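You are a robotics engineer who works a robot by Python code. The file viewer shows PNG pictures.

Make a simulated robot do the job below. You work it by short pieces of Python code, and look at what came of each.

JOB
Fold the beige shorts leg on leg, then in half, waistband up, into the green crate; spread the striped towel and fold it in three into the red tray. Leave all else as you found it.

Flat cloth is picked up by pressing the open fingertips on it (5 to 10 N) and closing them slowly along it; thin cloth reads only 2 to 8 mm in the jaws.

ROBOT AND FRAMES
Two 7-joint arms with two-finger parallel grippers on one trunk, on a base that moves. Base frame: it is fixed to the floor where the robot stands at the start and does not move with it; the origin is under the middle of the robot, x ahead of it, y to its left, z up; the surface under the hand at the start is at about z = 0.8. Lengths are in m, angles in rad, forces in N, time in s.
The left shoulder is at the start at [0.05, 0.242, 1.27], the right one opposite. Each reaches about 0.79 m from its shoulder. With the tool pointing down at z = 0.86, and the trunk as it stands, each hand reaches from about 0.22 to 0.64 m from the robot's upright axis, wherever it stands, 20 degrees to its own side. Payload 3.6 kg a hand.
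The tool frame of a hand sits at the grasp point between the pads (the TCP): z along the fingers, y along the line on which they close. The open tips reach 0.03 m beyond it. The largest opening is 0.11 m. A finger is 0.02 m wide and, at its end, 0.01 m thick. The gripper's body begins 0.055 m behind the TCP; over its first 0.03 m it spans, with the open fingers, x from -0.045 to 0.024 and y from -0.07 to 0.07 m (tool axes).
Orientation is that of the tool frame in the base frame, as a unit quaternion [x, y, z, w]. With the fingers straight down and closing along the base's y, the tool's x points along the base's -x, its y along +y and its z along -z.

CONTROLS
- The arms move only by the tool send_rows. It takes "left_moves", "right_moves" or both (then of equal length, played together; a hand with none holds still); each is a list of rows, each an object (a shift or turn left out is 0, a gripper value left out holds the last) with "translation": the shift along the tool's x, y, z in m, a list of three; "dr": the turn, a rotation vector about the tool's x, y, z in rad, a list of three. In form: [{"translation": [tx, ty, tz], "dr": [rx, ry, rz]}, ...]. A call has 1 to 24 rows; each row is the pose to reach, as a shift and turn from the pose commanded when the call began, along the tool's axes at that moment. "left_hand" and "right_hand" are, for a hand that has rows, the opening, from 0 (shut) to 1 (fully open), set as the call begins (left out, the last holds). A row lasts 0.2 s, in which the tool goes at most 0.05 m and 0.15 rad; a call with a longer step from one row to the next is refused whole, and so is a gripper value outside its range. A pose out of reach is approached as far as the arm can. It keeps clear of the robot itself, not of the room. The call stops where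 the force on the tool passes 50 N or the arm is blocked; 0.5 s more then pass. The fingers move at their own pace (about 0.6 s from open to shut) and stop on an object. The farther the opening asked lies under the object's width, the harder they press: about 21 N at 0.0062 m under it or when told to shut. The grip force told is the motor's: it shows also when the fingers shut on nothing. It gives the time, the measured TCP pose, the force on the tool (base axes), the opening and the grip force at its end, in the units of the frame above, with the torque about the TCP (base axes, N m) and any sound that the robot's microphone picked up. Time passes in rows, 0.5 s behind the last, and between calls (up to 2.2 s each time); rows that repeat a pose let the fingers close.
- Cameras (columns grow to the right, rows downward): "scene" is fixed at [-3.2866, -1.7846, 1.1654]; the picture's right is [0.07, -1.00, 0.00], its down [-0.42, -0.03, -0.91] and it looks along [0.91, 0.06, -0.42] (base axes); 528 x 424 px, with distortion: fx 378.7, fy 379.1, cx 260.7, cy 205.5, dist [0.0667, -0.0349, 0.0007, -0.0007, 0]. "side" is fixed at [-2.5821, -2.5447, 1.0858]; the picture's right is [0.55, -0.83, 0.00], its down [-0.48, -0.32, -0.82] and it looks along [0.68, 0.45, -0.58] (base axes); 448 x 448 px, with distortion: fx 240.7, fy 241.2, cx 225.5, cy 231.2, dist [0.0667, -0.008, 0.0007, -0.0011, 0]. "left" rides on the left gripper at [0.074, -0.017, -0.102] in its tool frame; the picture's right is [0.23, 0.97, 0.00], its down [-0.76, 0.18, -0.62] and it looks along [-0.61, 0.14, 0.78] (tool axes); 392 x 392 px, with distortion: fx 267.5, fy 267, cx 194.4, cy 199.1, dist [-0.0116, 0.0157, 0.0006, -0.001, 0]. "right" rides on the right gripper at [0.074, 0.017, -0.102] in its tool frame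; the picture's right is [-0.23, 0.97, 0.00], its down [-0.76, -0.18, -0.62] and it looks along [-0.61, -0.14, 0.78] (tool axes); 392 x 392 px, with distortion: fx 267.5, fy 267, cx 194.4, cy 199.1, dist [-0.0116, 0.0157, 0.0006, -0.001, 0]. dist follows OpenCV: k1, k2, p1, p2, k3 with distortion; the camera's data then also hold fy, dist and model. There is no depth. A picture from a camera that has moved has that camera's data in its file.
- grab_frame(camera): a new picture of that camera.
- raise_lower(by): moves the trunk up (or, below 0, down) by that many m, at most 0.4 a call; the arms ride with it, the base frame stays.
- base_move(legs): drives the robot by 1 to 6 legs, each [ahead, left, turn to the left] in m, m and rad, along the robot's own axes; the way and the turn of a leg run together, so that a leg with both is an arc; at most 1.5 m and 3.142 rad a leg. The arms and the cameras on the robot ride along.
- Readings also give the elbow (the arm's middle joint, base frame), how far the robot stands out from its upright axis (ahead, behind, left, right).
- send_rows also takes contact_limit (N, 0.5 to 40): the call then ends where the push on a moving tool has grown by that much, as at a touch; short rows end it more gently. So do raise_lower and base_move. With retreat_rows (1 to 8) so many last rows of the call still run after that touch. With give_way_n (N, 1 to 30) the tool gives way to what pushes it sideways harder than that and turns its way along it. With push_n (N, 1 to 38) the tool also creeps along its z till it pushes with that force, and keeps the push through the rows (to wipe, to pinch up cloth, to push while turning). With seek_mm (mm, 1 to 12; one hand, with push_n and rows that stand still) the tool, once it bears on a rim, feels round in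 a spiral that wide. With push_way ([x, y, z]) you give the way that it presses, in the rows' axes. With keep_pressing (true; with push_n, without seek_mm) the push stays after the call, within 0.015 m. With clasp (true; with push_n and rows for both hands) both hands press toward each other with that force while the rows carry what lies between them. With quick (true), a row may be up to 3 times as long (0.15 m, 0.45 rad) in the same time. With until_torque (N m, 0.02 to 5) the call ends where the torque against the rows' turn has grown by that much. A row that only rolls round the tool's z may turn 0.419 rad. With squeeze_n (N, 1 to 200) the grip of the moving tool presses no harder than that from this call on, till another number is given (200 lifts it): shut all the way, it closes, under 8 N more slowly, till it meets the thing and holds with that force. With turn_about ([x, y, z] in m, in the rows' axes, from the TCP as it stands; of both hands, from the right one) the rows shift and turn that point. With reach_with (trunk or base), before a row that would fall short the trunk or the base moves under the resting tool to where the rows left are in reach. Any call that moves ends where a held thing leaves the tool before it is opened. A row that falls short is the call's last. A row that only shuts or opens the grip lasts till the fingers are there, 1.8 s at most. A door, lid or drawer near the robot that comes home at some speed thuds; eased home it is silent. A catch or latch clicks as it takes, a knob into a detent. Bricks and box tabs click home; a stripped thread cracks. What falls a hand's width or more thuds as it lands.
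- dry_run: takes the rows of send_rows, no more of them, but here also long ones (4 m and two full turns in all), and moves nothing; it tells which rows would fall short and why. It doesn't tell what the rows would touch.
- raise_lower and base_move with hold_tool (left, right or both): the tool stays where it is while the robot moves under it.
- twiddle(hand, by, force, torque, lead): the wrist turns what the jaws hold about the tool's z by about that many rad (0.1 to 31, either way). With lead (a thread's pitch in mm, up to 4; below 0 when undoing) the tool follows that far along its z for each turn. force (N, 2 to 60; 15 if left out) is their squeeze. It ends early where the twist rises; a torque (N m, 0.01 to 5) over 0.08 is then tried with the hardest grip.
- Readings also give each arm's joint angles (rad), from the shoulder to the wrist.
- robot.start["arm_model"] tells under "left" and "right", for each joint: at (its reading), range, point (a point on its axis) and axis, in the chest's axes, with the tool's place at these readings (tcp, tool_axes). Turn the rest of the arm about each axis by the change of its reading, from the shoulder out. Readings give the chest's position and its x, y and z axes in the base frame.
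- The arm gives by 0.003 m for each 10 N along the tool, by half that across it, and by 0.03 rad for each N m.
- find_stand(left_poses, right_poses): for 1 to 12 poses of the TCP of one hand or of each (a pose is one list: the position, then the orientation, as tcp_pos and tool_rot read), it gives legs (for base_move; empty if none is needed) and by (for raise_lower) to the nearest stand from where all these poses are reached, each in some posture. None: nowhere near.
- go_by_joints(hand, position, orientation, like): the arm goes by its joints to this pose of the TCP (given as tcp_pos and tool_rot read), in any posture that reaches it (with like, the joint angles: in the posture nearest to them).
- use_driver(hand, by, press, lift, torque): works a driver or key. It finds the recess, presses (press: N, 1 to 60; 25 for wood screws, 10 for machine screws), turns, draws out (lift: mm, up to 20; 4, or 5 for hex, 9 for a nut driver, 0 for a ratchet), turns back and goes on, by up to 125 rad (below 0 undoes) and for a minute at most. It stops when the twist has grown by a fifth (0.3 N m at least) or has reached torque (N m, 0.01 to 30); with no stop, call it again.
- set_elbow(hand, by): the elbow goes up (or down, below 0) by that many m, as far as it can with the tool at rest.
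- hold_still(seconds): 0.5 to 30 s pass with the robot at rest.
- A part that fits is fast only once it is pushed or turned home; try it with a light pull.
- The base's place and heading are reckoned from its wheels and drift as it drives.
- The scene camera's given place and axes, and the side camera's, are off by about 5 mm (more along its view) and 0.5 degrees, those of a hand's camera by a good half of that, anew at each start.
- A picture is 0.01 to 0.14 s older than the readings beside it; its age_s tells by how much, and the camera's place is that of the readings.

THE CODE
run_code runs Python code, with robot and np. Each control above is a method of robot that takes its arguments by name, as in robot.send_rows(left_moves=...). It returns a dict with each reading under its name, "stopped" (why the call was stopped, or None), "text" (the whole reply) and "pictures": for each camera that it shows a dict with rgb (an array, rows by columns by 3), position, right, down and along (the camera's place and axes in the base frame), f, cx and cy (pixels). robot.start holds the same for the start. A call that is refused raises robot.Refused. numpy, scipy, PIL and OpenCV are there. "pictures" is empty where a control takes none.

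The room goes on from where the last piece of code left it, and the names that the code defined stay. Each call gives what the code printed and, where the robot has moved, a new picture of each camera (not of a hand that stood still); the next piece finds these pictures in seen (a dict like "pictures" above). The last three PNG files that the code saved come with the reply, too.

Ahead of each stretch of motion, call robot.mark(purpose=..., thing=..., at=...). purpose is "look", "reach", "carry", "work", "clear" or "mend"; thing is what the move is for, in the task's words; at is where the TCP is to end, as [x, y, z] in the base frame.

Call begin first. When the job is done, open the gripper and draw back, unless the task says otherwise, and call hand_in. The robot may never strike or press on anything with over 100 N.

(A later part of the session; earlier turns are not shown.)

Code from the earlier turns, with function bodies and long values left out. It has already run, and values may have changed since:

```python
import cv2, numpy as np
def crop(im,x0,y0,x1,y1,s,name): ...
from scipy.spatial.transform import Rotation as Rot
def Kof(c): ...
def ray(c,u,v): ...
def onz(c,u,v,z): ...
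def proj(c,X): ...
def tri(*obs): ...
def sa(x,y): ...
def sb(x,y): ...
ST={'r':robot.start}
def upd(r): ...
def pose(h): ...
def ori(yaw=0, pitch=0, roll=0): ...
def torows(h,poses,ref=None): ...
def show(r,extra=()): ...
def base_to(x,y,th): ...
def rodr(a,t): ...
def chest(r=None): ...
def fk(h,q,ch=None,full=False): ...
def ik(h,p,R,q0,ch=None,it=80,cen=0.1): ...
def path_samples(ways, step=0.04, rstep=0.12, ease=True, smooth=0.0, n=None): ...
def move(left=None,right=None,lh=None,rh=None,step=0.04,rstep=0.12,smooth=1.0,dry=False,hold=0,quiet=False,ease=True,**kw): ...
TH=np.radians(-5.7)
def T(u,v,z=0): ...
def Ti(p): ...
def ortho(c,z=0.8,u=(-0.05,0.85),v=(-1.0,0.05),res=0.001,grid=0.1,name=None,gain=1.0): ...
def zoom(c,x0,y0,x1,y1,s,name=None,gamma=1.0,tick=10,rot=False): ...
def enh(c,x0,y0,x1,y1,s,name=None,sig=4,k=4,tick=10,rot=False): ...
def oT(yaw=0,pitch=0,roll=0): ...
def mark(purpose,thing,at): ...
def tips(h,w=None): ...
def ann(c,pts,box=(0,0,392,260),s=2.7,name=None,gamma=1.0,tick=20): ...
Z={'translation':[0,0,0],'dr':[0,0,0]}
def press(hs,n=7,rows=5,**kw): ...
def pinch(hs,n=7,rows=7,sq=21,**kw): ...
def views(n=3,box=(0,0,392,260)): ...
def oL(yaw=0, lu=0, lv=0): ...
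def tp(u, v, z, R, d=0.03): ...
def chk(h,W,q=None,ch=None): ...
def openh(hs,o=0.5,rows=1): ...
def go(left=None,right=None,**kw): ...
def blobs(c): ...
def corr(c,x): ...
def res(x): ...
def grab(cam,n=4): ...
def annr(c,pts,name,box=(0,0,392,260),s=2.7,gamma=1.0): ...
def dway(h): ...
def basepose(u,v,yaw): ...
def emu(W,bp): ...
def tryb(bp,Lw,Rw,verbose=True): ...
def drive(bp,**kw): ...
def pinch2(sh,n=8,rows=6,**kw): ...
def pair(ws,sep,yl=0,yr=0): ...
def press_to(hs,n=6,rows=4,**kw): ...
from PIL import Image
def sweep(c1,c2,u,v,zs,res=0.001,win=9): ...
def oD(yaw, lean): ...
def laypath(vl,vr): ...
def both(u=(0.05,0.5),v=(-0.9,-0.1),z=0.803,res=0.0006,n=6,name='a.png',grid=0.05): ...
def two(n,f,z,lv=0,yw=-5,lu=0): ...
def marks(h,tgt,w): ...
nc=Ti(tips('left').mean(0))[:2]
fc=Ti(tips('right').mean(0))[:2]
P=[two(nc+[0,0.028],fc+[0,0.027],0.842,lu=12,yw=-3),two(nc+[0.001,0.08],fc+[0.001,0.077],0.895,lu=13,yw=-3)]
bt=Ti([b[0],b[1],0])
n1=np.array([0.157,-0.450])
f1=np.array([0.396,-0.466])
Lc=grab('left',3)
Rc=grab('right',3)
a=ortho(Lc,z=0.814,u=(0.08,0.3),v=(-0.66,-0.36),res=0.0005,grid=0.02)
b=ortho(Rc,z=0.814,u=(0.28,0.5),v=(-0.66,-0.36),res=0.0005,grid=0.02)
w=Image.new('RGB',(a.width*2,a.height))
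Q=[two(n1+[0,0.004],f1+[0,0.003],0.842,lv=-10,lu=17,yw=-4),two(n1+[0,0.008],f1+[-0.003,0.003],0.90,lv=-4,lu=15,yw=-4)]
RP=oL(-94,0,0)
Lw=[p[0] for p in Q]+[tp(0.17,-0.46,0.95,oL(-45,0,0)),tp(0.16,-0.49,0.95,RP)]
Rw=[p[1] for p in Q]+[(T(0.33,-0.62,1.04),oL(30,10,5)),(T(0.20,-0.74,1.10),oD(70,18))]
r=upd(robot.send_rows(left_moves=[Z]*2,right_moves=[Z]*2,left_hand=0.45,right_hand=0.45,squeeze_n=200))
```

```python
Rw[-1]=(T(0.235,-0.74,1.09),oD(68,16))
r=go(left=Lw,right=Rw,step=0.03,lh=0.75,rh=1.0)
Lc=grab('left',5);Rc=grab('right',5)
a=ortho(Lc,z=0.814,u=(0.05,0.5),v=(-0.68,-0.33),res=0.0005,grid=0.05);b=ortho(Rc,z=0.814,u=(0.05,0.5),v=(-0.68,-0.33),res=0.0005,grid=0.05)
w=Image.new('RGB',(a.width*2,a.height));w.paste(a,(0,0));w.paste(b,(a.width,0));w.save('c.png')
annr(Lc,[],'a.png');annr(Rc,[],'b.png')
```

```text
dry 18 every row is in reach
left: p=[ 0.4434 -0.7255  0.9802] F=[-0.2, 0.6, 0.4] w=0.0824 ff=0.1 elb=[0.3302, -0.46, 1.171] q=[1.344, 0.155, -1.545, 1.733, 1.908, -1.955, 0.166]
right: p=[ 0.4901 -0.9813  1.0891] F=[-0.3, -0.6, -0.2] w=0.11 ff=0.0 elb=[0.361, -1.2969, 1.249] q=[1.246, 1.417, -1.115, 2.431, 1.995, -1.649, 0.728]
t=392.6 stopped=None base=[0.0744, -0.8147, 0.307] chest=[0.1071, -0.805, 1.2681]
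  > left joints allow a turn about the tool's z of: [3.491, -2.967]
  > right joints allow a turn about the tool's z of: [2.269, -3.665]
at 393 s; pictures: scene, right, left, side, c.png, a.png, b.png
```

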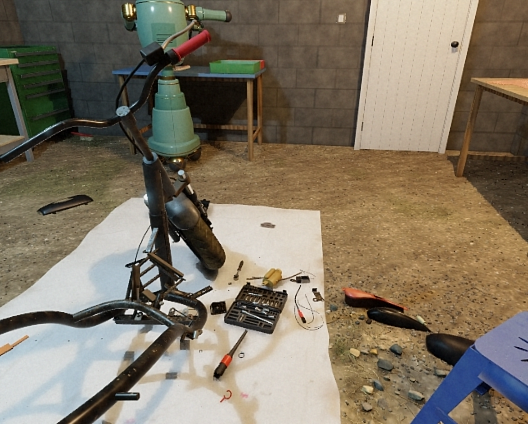

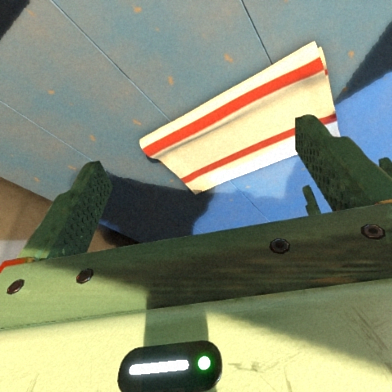

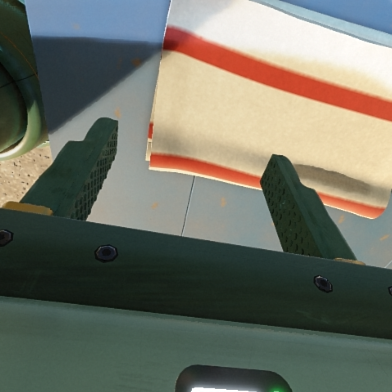

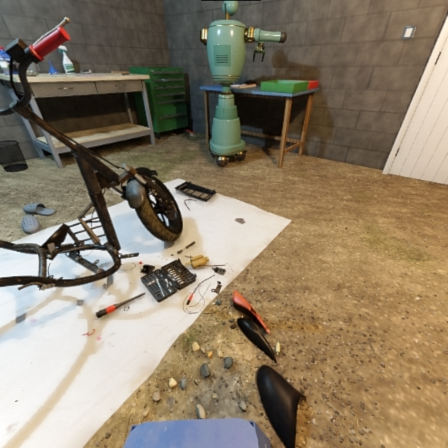

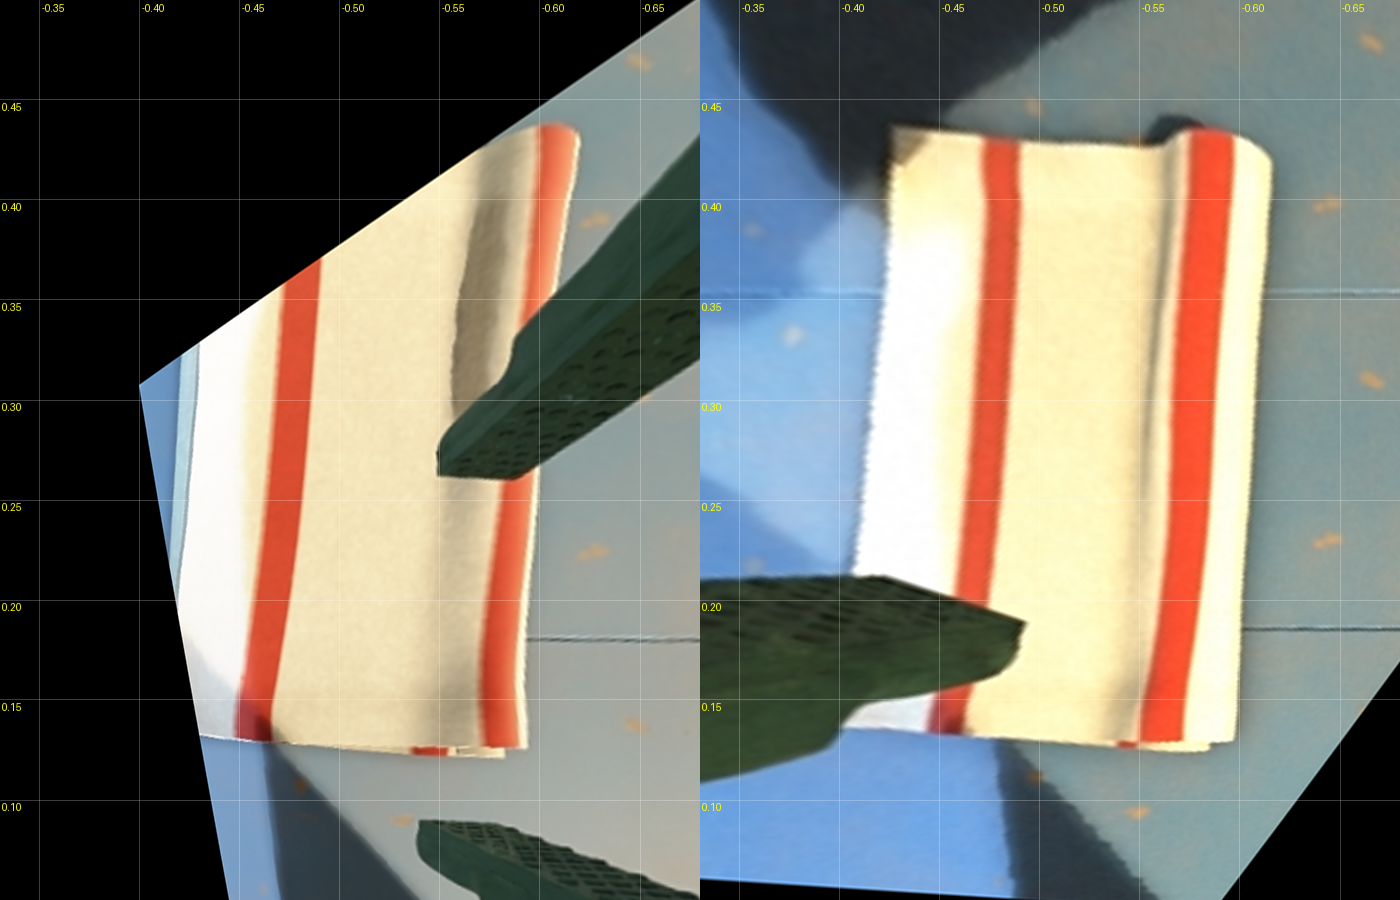

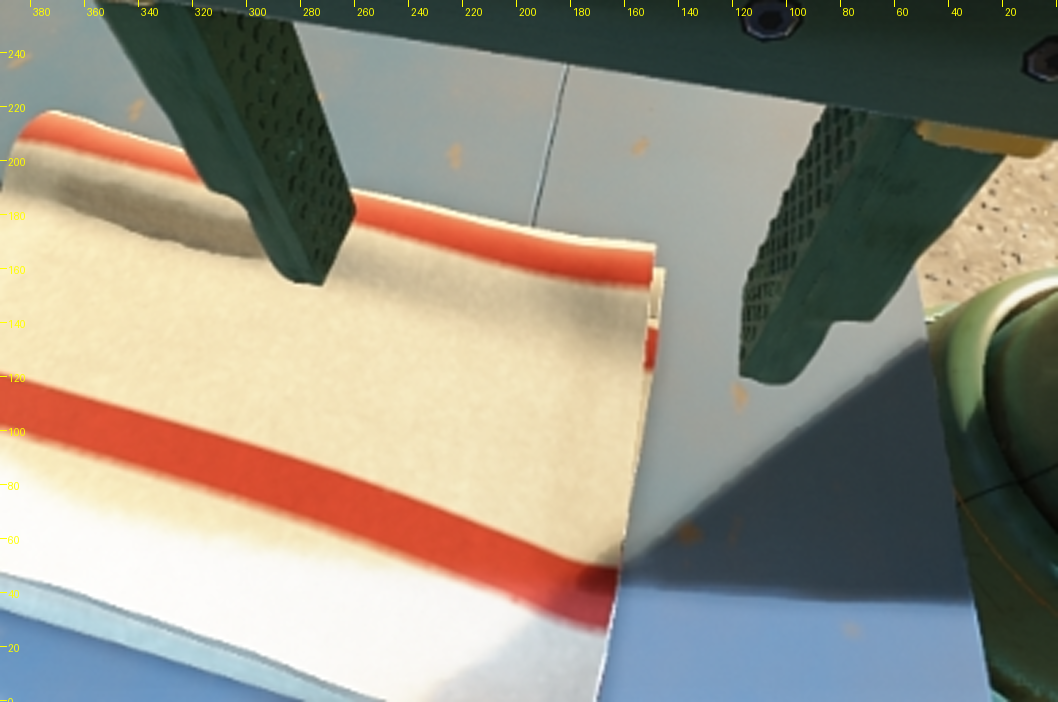

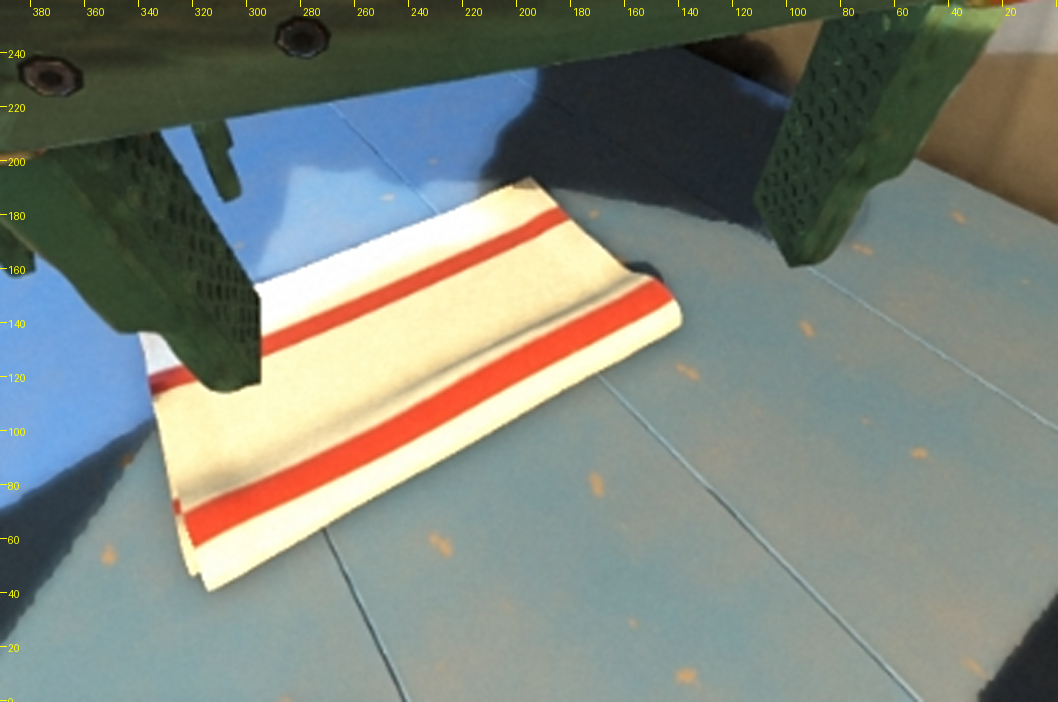

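```python
RP=oL(-93,4,0)
g=tp(0.149,-0.496,0.812,RP)
mark('reach','striped towel',g[0])
r=go(left=[tp(0.149,-0.496,0.86,RP),g],lh=0.65,step=0.03,quiet=True)
r=press_to(['left'],n=9,push_way=dway('left'))
print(Ti(tips('left')[0]),Ti(tips('left')[1]))
Lc=grab('left',3);annr(Lc,[],'c.png',box=(40,20,392,260),s=3)
r=pinch(['left'],n=9,rows=8,push_way=dway('left'))
Lc=grab('left',4);Rc=grab('right',4)
annr(Lc,[],'a.png',box=(40,20,392,260),s=3.5);annr(Rc,[],'b.png',box=(120,20,392,220),s=4.5)
```

```text
dry 6 every row is in reach
left: p=[ 0.4291 -0.7299  0.8346] F=[-1.3, 1.1, 5.4] w=0.071 ff=0.1 elb=[0.2831, -0.476, 1.0779] q=[1.009, 0.15, -1.621, 1.574, 1.368, -1.686, -0.033]
right: p=[ 0.4896 -0.9814  1.0895] F=[0.2, -0.1, -0.2] w=0.11 ff=0.0 elb=[0.3608, -1.2972, 1.2499] q=[1.243, 1.417, -1.117, 2.429, 1.99, -1.646, 0.726]
t=395.4 stopped=None base=[0.0744, -0.8146, 0.307] chest=[0.1062, -0.8052, 1.2693]
  > left joints allow a turn about the tool's z of: [2.967, -3.316]
[ 0.1141 -0.4937  0.8019] [ 0.1847 -0.4978  0.8074]
left: p=[ 0.43   -0.7302  0.8362] F=[2.0, -0.3, 9.2] w=0.0146 ff=19.7 elb=[0.2839, -0.4759, 1.079] q=[1.011, 0.15, -1.62, 1.58, 1.367, -1.688, -0.028]
right: p=[ 0.4898 -0.9815  1.0895] F=[0.3, 0.0, -0.2] w=0.11 ff=0.0 elb=[0.3608, -1.2972, 1.2499] q=[1.243, 1.417, -1.117, 2.429, 1.99, -1.646, 0.726]
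t=397.9 stopped=None base=[0.0744, -0.8147, 0.307] chest=[0.1064, -0.8054, 1.2692]
  > left joints allow a turn about the tool's z of: [2.967, -3.316]
at 398 s; pictures: scene, left, side, c.png, a.png, b.png
```

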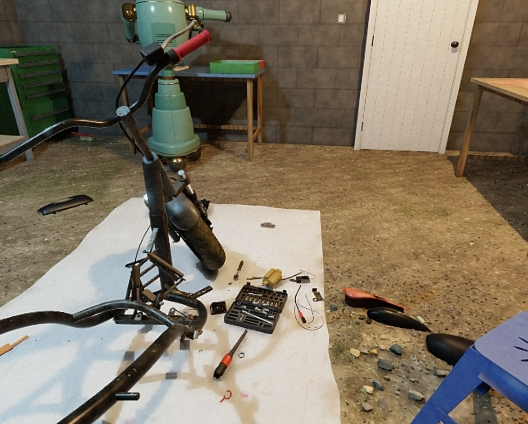

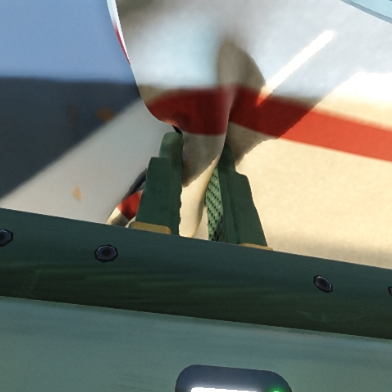

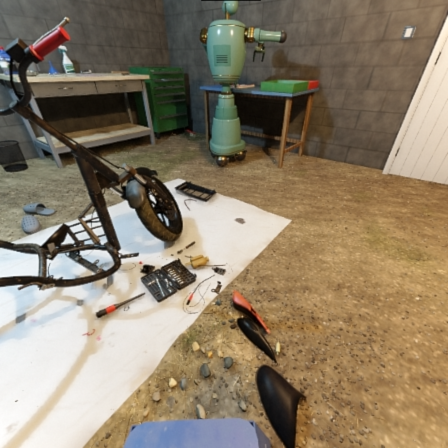

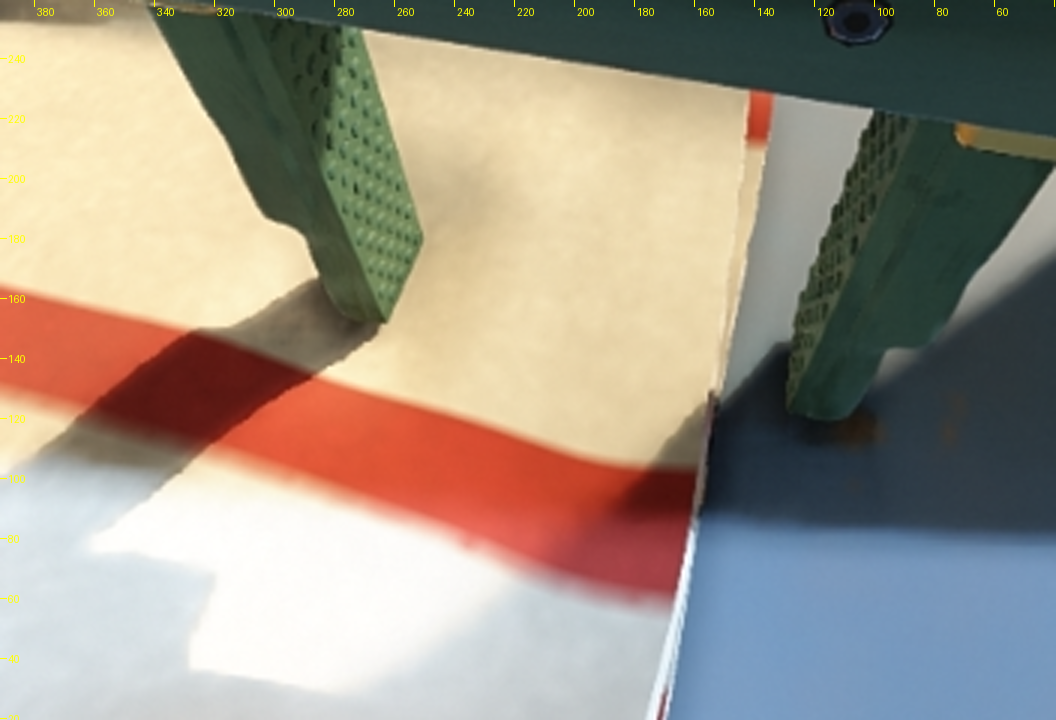

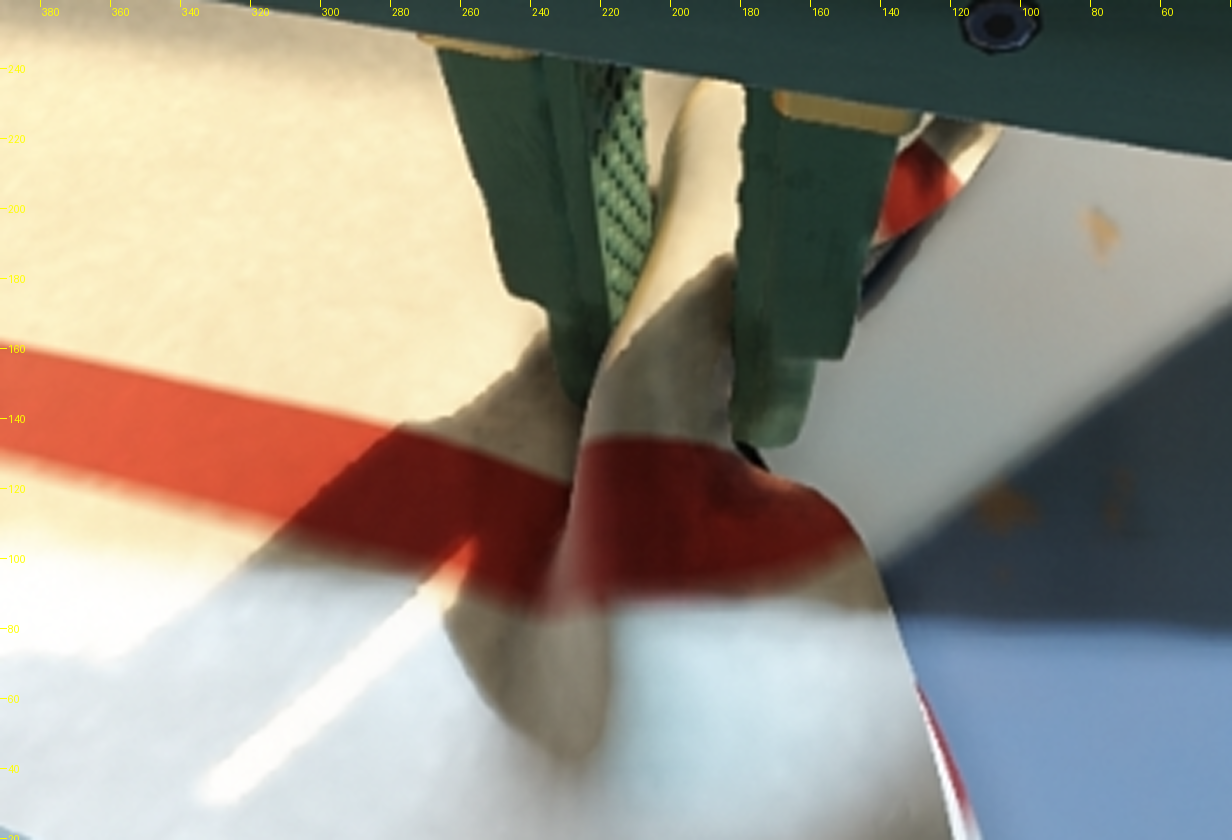

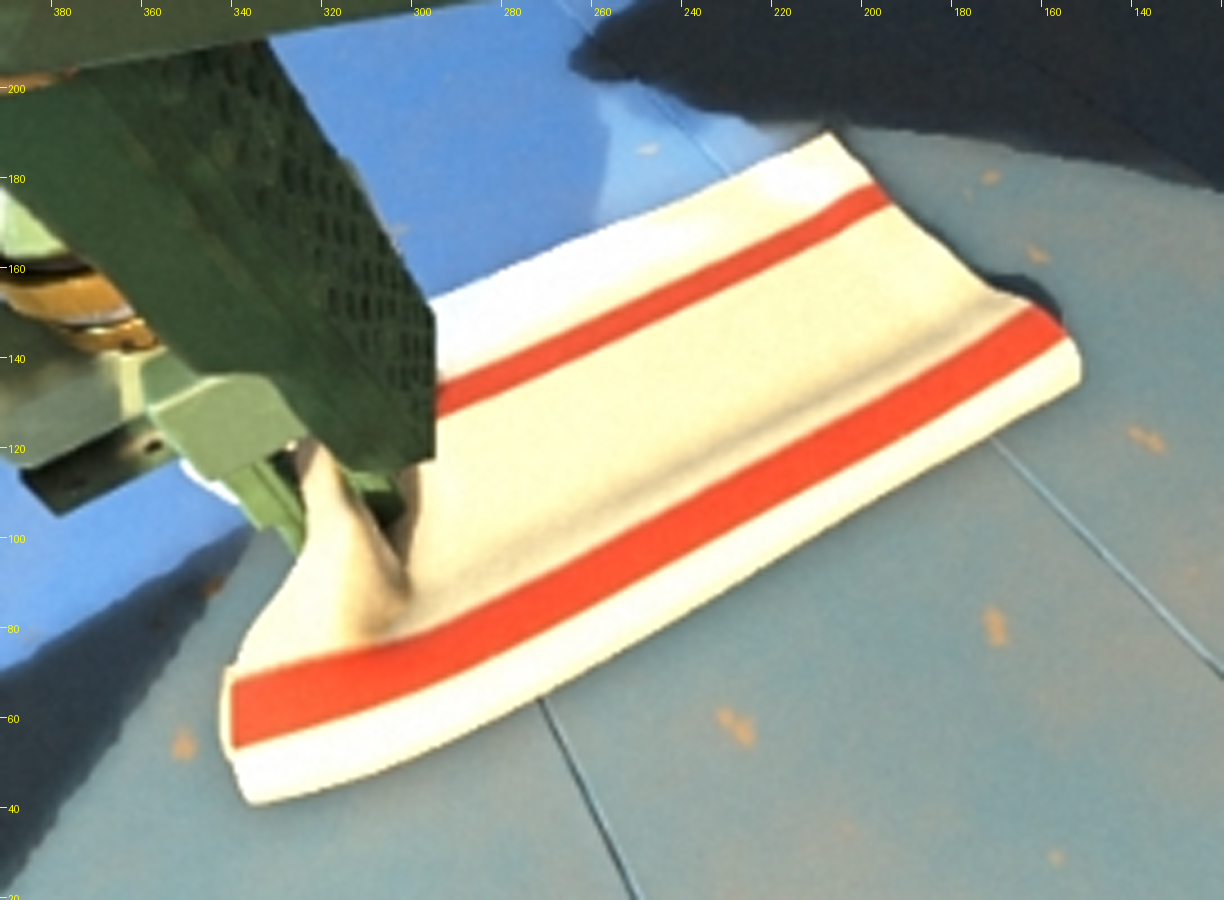

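```python
mark('carry','striped towel',tp(0.57,-1.235,0.825,oD(90,15))[0])
r=go(left=[tp(0.158,-0.496,0.85,RP),tp(0.20,-0.498,0.93,oL(-93,6,0))],lh=0,squeeze_n=200,step=0.025)
Lc=grab('left',4);Rc=grab('right',4)
annr(Lc,[],'a.png',box=(0,0,392,260),s=3);annr(Rc,[],'b.png',box=(120,20,392,240),s=4.5)
Dc=grab('side',5);Sc=grab('scene',5)
a=zoom(Dc,225,55,275,100,14);b=zoom(Sc,160,35,215,80,14)
w=Image.new('RGB',(a.width+b.width,a.height));w.paste(a,(0,0));w.paste(b,(a.width,0));w.save('c.png')
```

```text
dry 7 every row is in reach
left: p=[ 0.4785 -0.7363  0.9565] F=[0.1, 0.7, 0.0] w=0.0138 ff=18.2 elb=[0.3261, -0.4761, 1.1491] q=[1.26, 0.106, -1.517, 1.62, 1.693, -1.878, 0.061]
right: p=[ 0.4901 -0.9814  1.0893] F=[0.2, -0.2, -0.2] w=0.11 ff=0.0 elb=[0.3608, -1.2972, 1.2499] q=[1.243, 1.417, -1.117, 2.429, 1.99, -1.648, 0.726]
t=399.9 stopped=None base=[0.0744, -0.8147, 0.307] chest=[0.1068, -0.8053, 1.2692]
  > left joints allow a turn about the tool's z of: [2.967, -2.967]
at 400 s; pictures: scene, left, side, a.png, b.png, c.png
```

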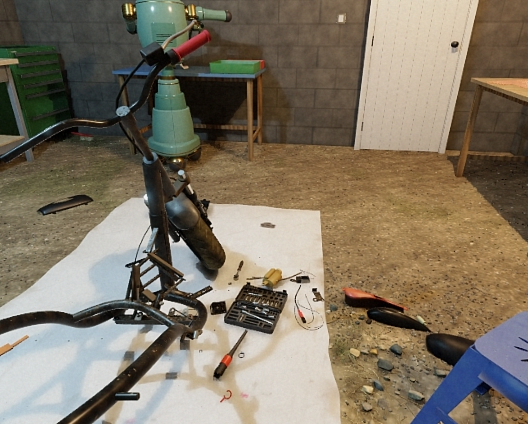

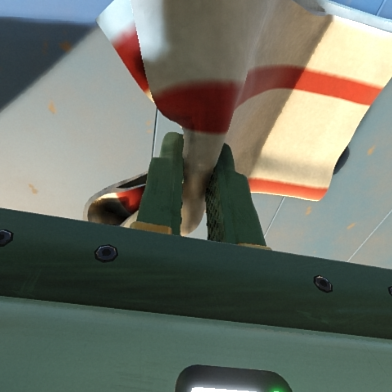

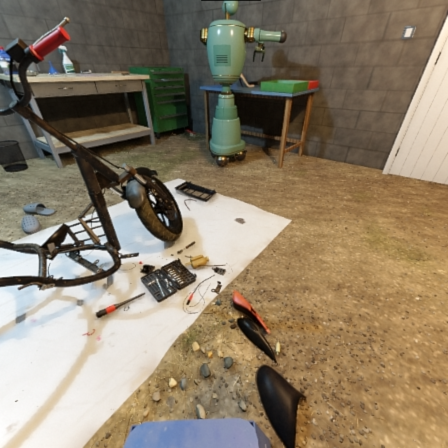

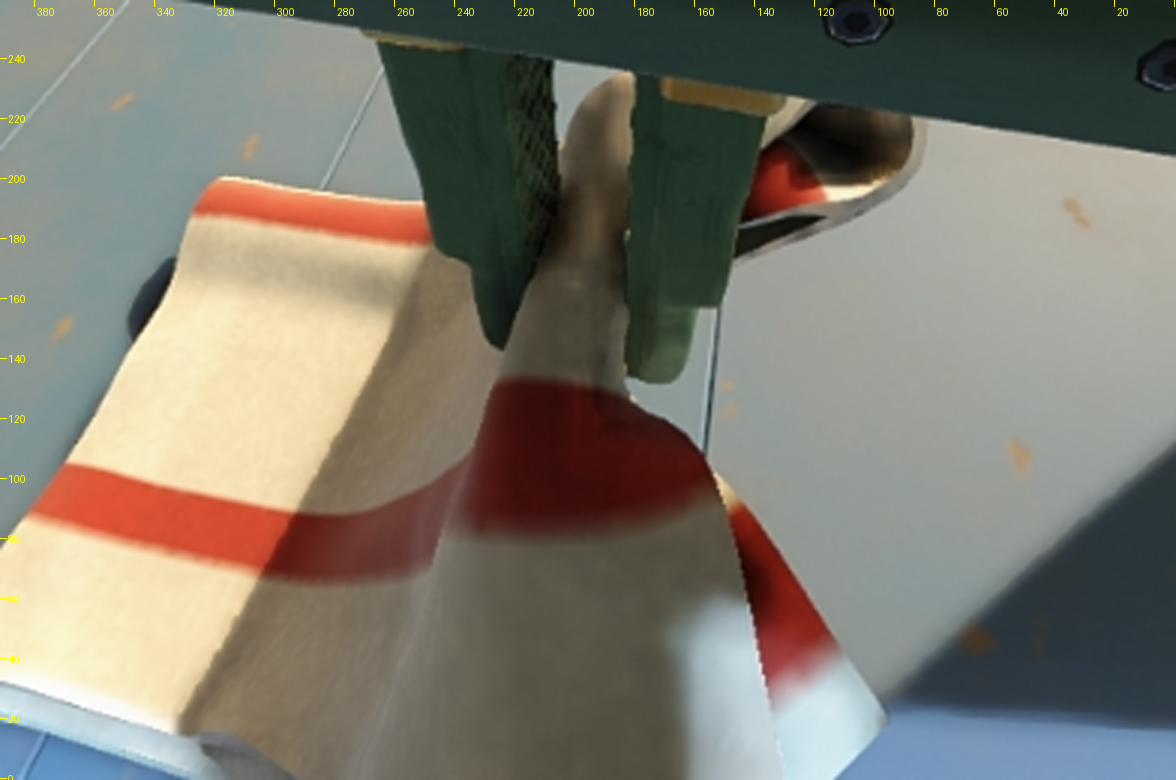

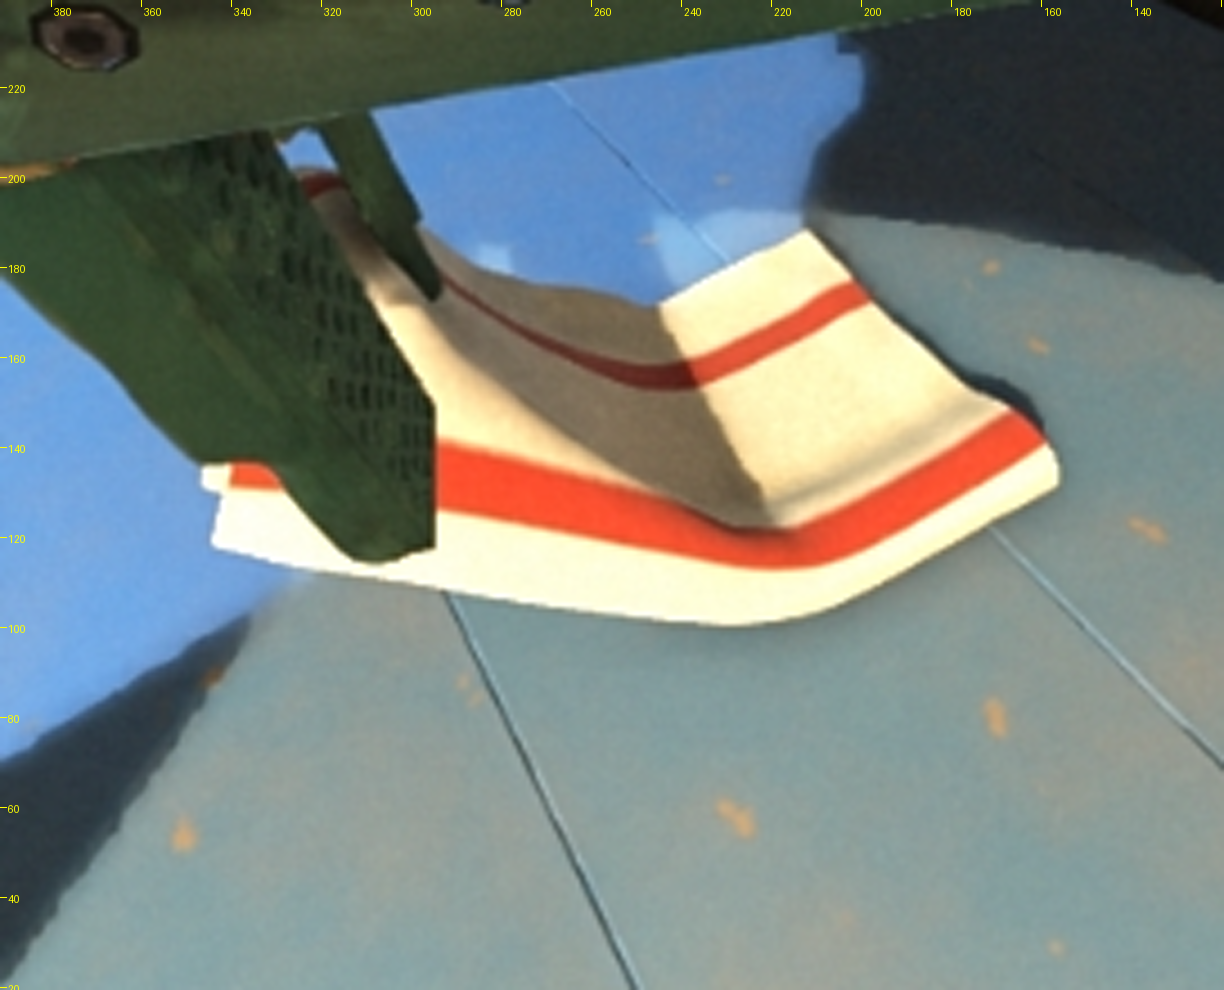

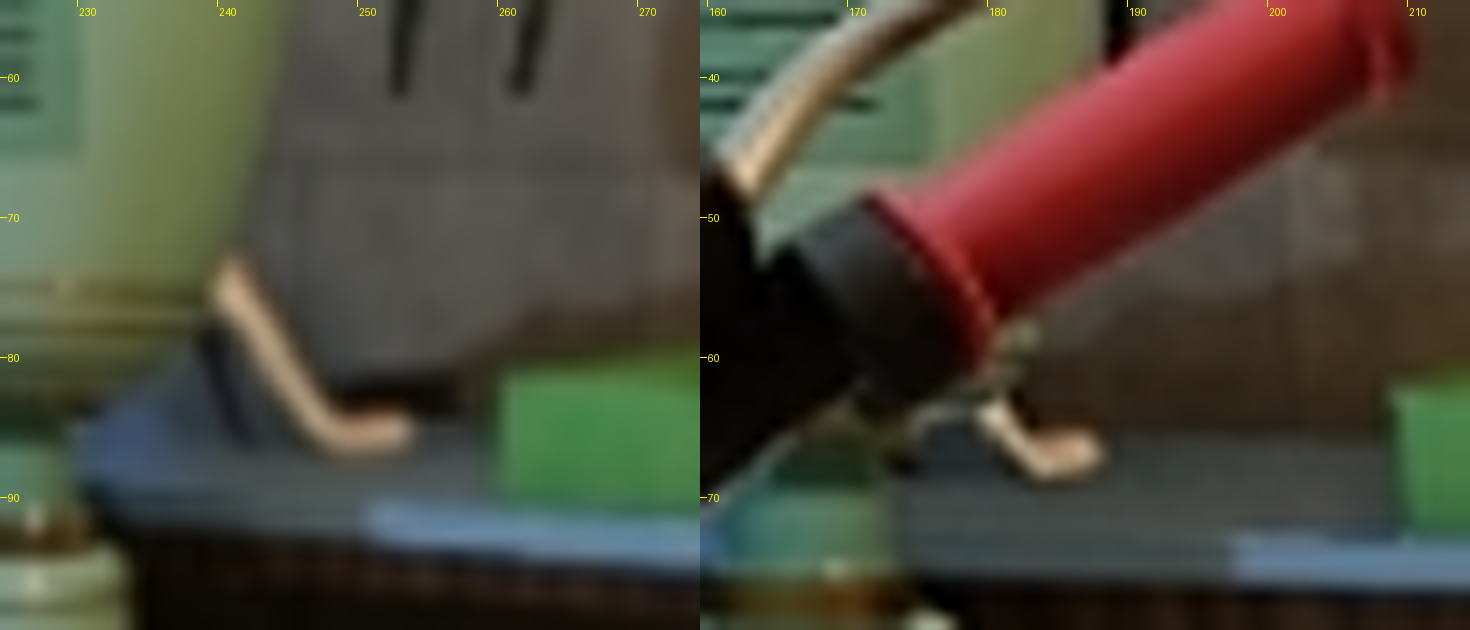

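```python
BT=basepose(0.20,-1.635,23.3)
def laytray(u=0.566,v0=-0.975):
    return [tp(u,v0-0.02,1.15,oL(0,0,14)),tp(u,v0,1.065,oL(0,0,12)),tp(u,v0-0.09,0.975,oL(0,0,14)),tp(u,v0-0.175,0.895,oL(0,0,17)),tp(u,v0-0.247,0.83,oL(0,0,20))]
Wl=[tp(0.25,-0.50,1.02,oL(-93,6,0)),tp(0.275,-0.495,1.10,oL(-90,6,0)),tp(0.24,-0.43,1.17,oL(-55,5,4)),tp(0.185,-0.33,1.19,oL(-20,3,8))]
move(left=Wl,dry=True);chk('left',Wl)
move(left=Wl[-1:]+emu(laytray(),BT),dry=True);chk('left',emu(laytray(),BT))
```

```text
dry 16 every row is in reach
left [ 0.247 -0.5    1.05 ] [ 1.55  0.02 -1.53  1.44  1.96 -1.86 -0.02] err 0.0 mg 0.42 [ 0.05 -0.27  1.24]
left [ 0.272 -0.495  1.13 ] [ 1.72 -0.03 -1.49  1.29  2.17 -1.95 -0.02] err 0.0 mg 0.37 [ 0.05 -0.28  1.29]
left [ 0.237 -0.432  1.2  ] [ 1.95  0.15 -1.58  1.46  2.42 -2.01  0.61] err 0.0 mg 0.44 [ 0.02 -0.24  1.36]
left [ 0.183 -0.334  1.22 ] [ 2.11  0.44 -1.71  1.7   2.52 -2.02  1.13] err 0.0 mg 0.34 [-0.04 -0.17  1.39]
dry 32 every row is in reach
left [0.169 0.017 1.179] [ 1.81  0.79 -1.51  1.07  2.09 -2.15  0.57] err 0.0 mg 0.71 [-0.11 -0.09  1.31]
left [0.169 0.038 1.094] [ 1.58  0.79 -1.36  0.99  1.89 -1.98  0.41] err 0.0 mg 0.88 [-0.1  -0.09  1.26]
left [ 0.169 -0.053  1.004] [ 1.4   0.82 -1.41  1.37  1.76 -1.86  0.73] err 0.0 mg 1.0 [-0.12 -0.09  1.21]
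left [ 0.169 -0.139  0.924] [ 1.24  0.71 -1.46  1.5   1.56 -1.82  1.  ] err 0.0 mg 1.01 [-0.1  -0.11  1.17]
left [ 0.169 -0.213  0.858] [ 1.1   0.54 -1.49  1.48  1.39 -1.84  1.19] err 0.0 mg 0.95 [-0.08 -0.15  1.12]
at 400 s; pictures: scene, side
```

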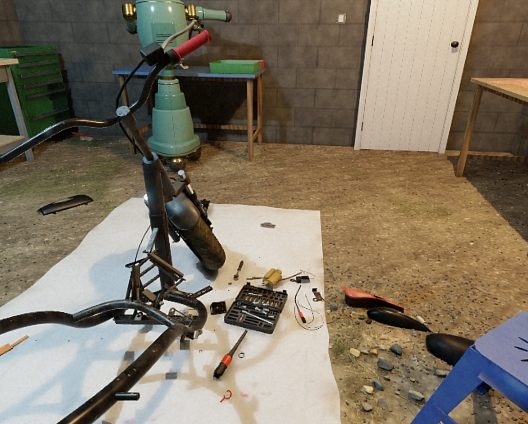

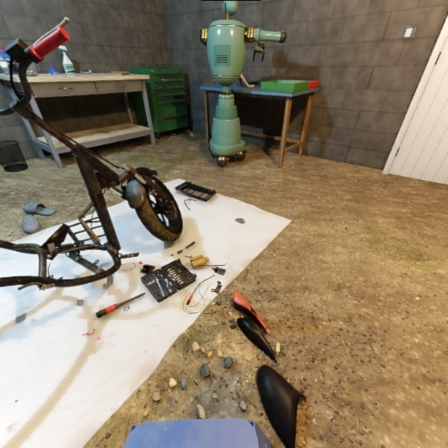

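```python
r=go(left=Wl,step=0.025,rstep=0.1)
Lc=grab('left',4);Rc=grab('right',4)
annr(Lc,[],'a.png',box=(0,0,392,260),s=3);annr(Rc,[],'b.png',box=(0,0,392,260),s=3)
Dc=grab('side',5);Sc=grab('scene',5)
a=zoom(Dc,205,30,275,100,10);b=zoom(Sc,130,10,200,80,10)
w=Image.new('RGB',(a.width+b.width,a.height));w.paste(a,(0,0));w.paste(b,(a.width,0));w.save('c.png')
```

```text
dry 21 every row is in reach
left: p=[ 0.4806 -0.5733  1.2201] F=[-0.1, 0.1, -0.3] w=0.013 ff=16.6 elb=[0.2739, -0.386, 1.392] q=[2.103, 0.44, -1.702, 1.695, 2.531, -2.037, 1.15]
right: p=[ 0.4899 -0.9812  1.0894] F=[0.5, -0.1, -0.1] w=0.11 ff=0.2 elb=[0.3608, -1.2972, 1.2499] q=[1.243, 1.417, -1.117, 2.429, 1.99, -1.646, 0.726]
t=404.6 stopped=None base=[0.0744, -0.8147, 0.307] chest=[0.1066, -0.805, 1.2692]
  > left joints allow a turn about the tool's z of: [4.712, -2.443]
at 409 s; pictures: scene, left, side, a.png, b.png, c.png
```

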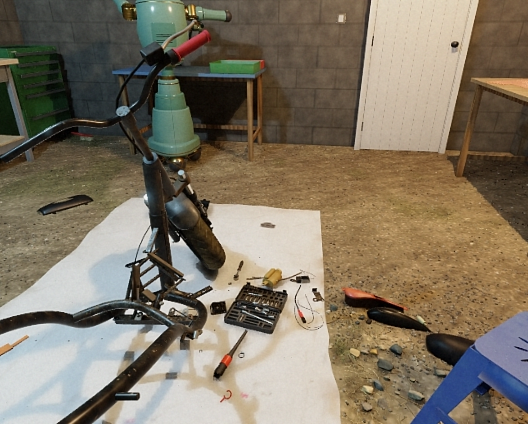

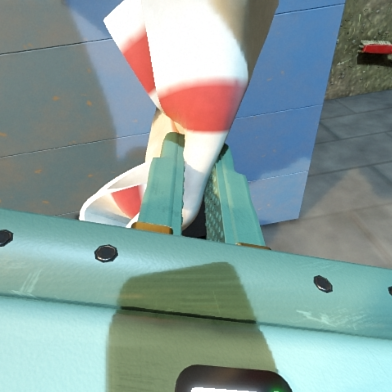

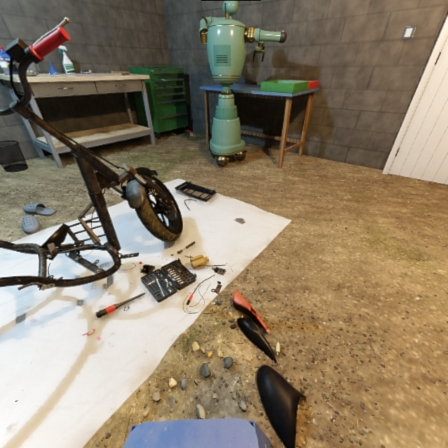

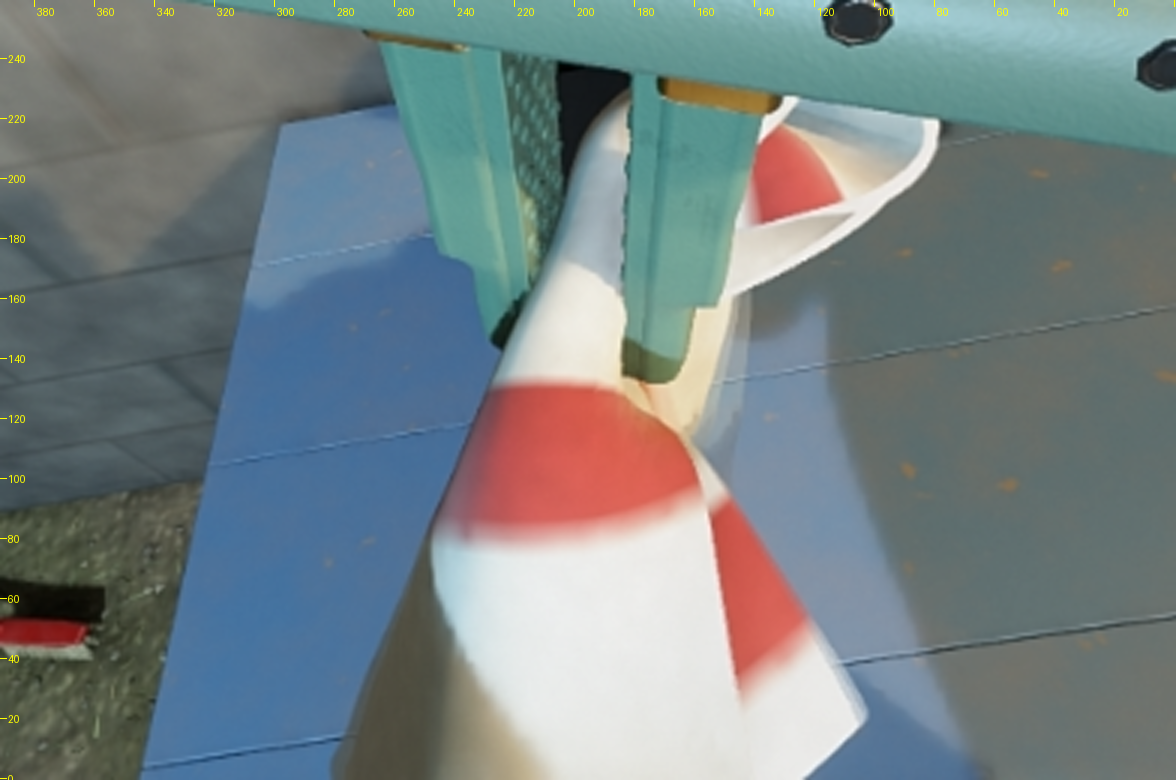

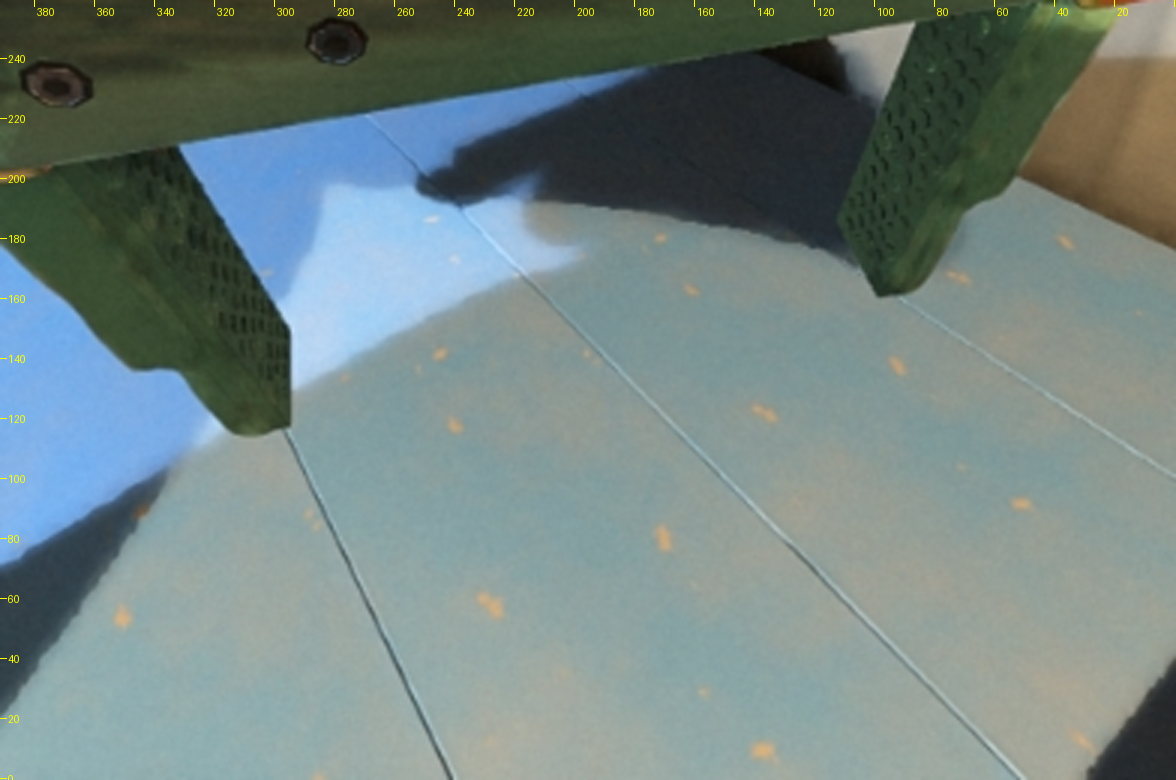

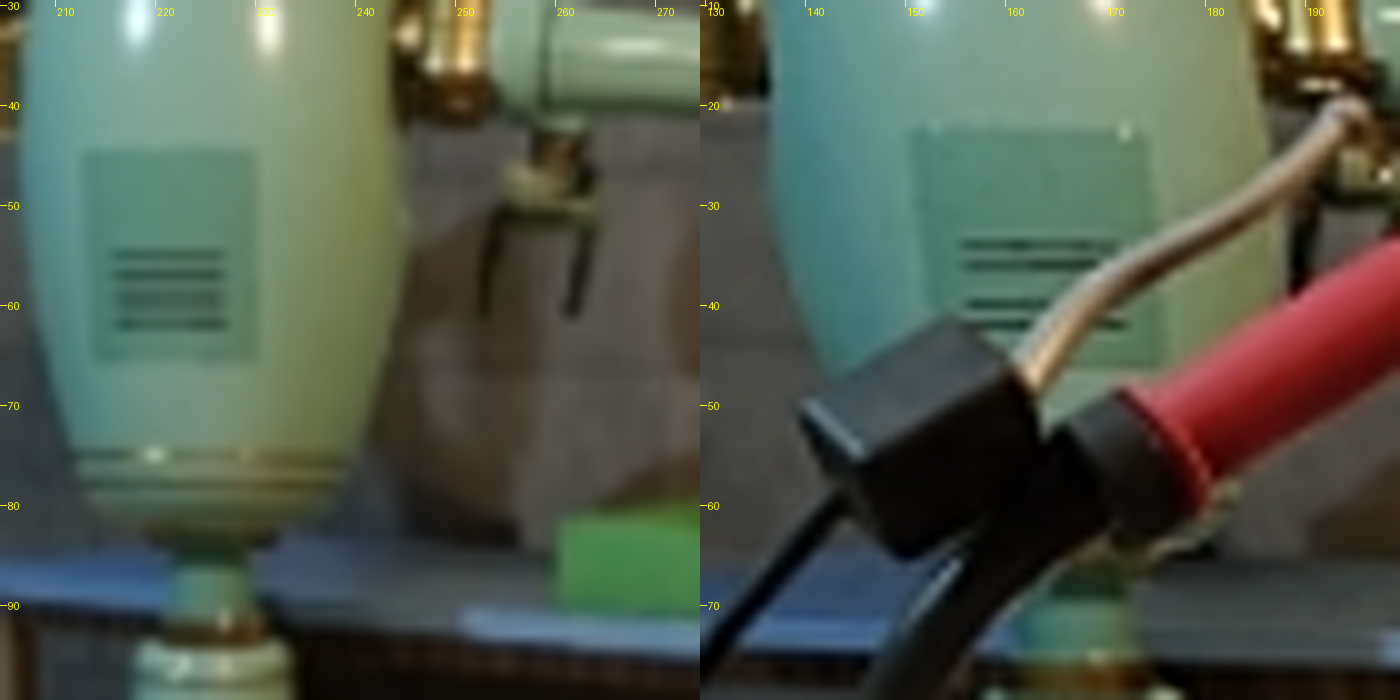

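```python
def legs_to(pts):
    bx,by,bt=ST['r']['robot x, y, heading'];cur=np.array([bx,by]);L=[]
    for u,v in pts:
        p=T(u,v)[:2];d=Rot.from_euler('z',-bt).apply([*(p-cur),0])[:2];L.append([float(d[0]),float(d[1]),0.0]);cur=p
    return L
L=legs_to([(-0.335,-1.45),(-0.05,-1.66),(0.18,-1.645)]);print(L)
r=upd(robot.base_move(legs=L));show(r)
b=r['robot x, y, heading'];print(Ti([b[0],b[1],0]),np.degrees(b[2]-TH),Ti(tips('left').mean(0)),Ti(tips('right').mean(0)))
Lc=grab('left',4);Rc=grab('right',4)
annr(Lc,[],'a.png',box=(0,0,392,260),s=3);annr(Rc,[],'b.png',box=(0,0,392,260),s=3)
a=ortho(Lc,z=0.865,u=(0.3,0.85),v=(-1.45,-0.85),res=0.001,grid=0.05);b=ortho(Rc,z=0.865,u=(0.3,0.85),v=(-1.45,-0.85),res=0.001,grid=0.05)
w=Image.new('RGB',(a.width*2,a.height));w.paste(a,(0,0));w.paste(b,(a.width,0));w.save('c.png')
```

```text
[[-0.45633722880014504, -0.7122551003792532, 0.0], [0.17874704207999212, -0.3055724054093458, 0.0], [0.2171895842025761, -0.07716012256283743, 0.0]]
left: p=[ 0.7804 -1.6415  1.2202] F=[0.2, 0.2, -0.3] w=0.013 ff=16.6 elb=[0.5688, -1.4589, 1.3922] q=[2.101, 0.438, -1.702, 1.695, 2.531, -2.037, 1.148]
right: p=[ 0.8007 -2.0484  1.0897] F=[0.3, -0.2, -0.1] w=0.11 ff=0.0 elb=[0.681, -2.367, 1.2501] q=[1.243, 1.417, -1.117, 2.429, 1.99, -1.648, 0.726]
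t=420.1 stopped=None base=[0.3835, -1.8924, 0.338] chest=[0.4129, -1.883, 1.2691]
[ 0.2171 -1.657   0.    ] 25.065973475421824 [ 0.5885 -1.3637  1.1905] [ 0.6509 -1.7631  1.0609]
at 422 s; pictures: scene, right, left, side, a.png, b.png, c.png
```

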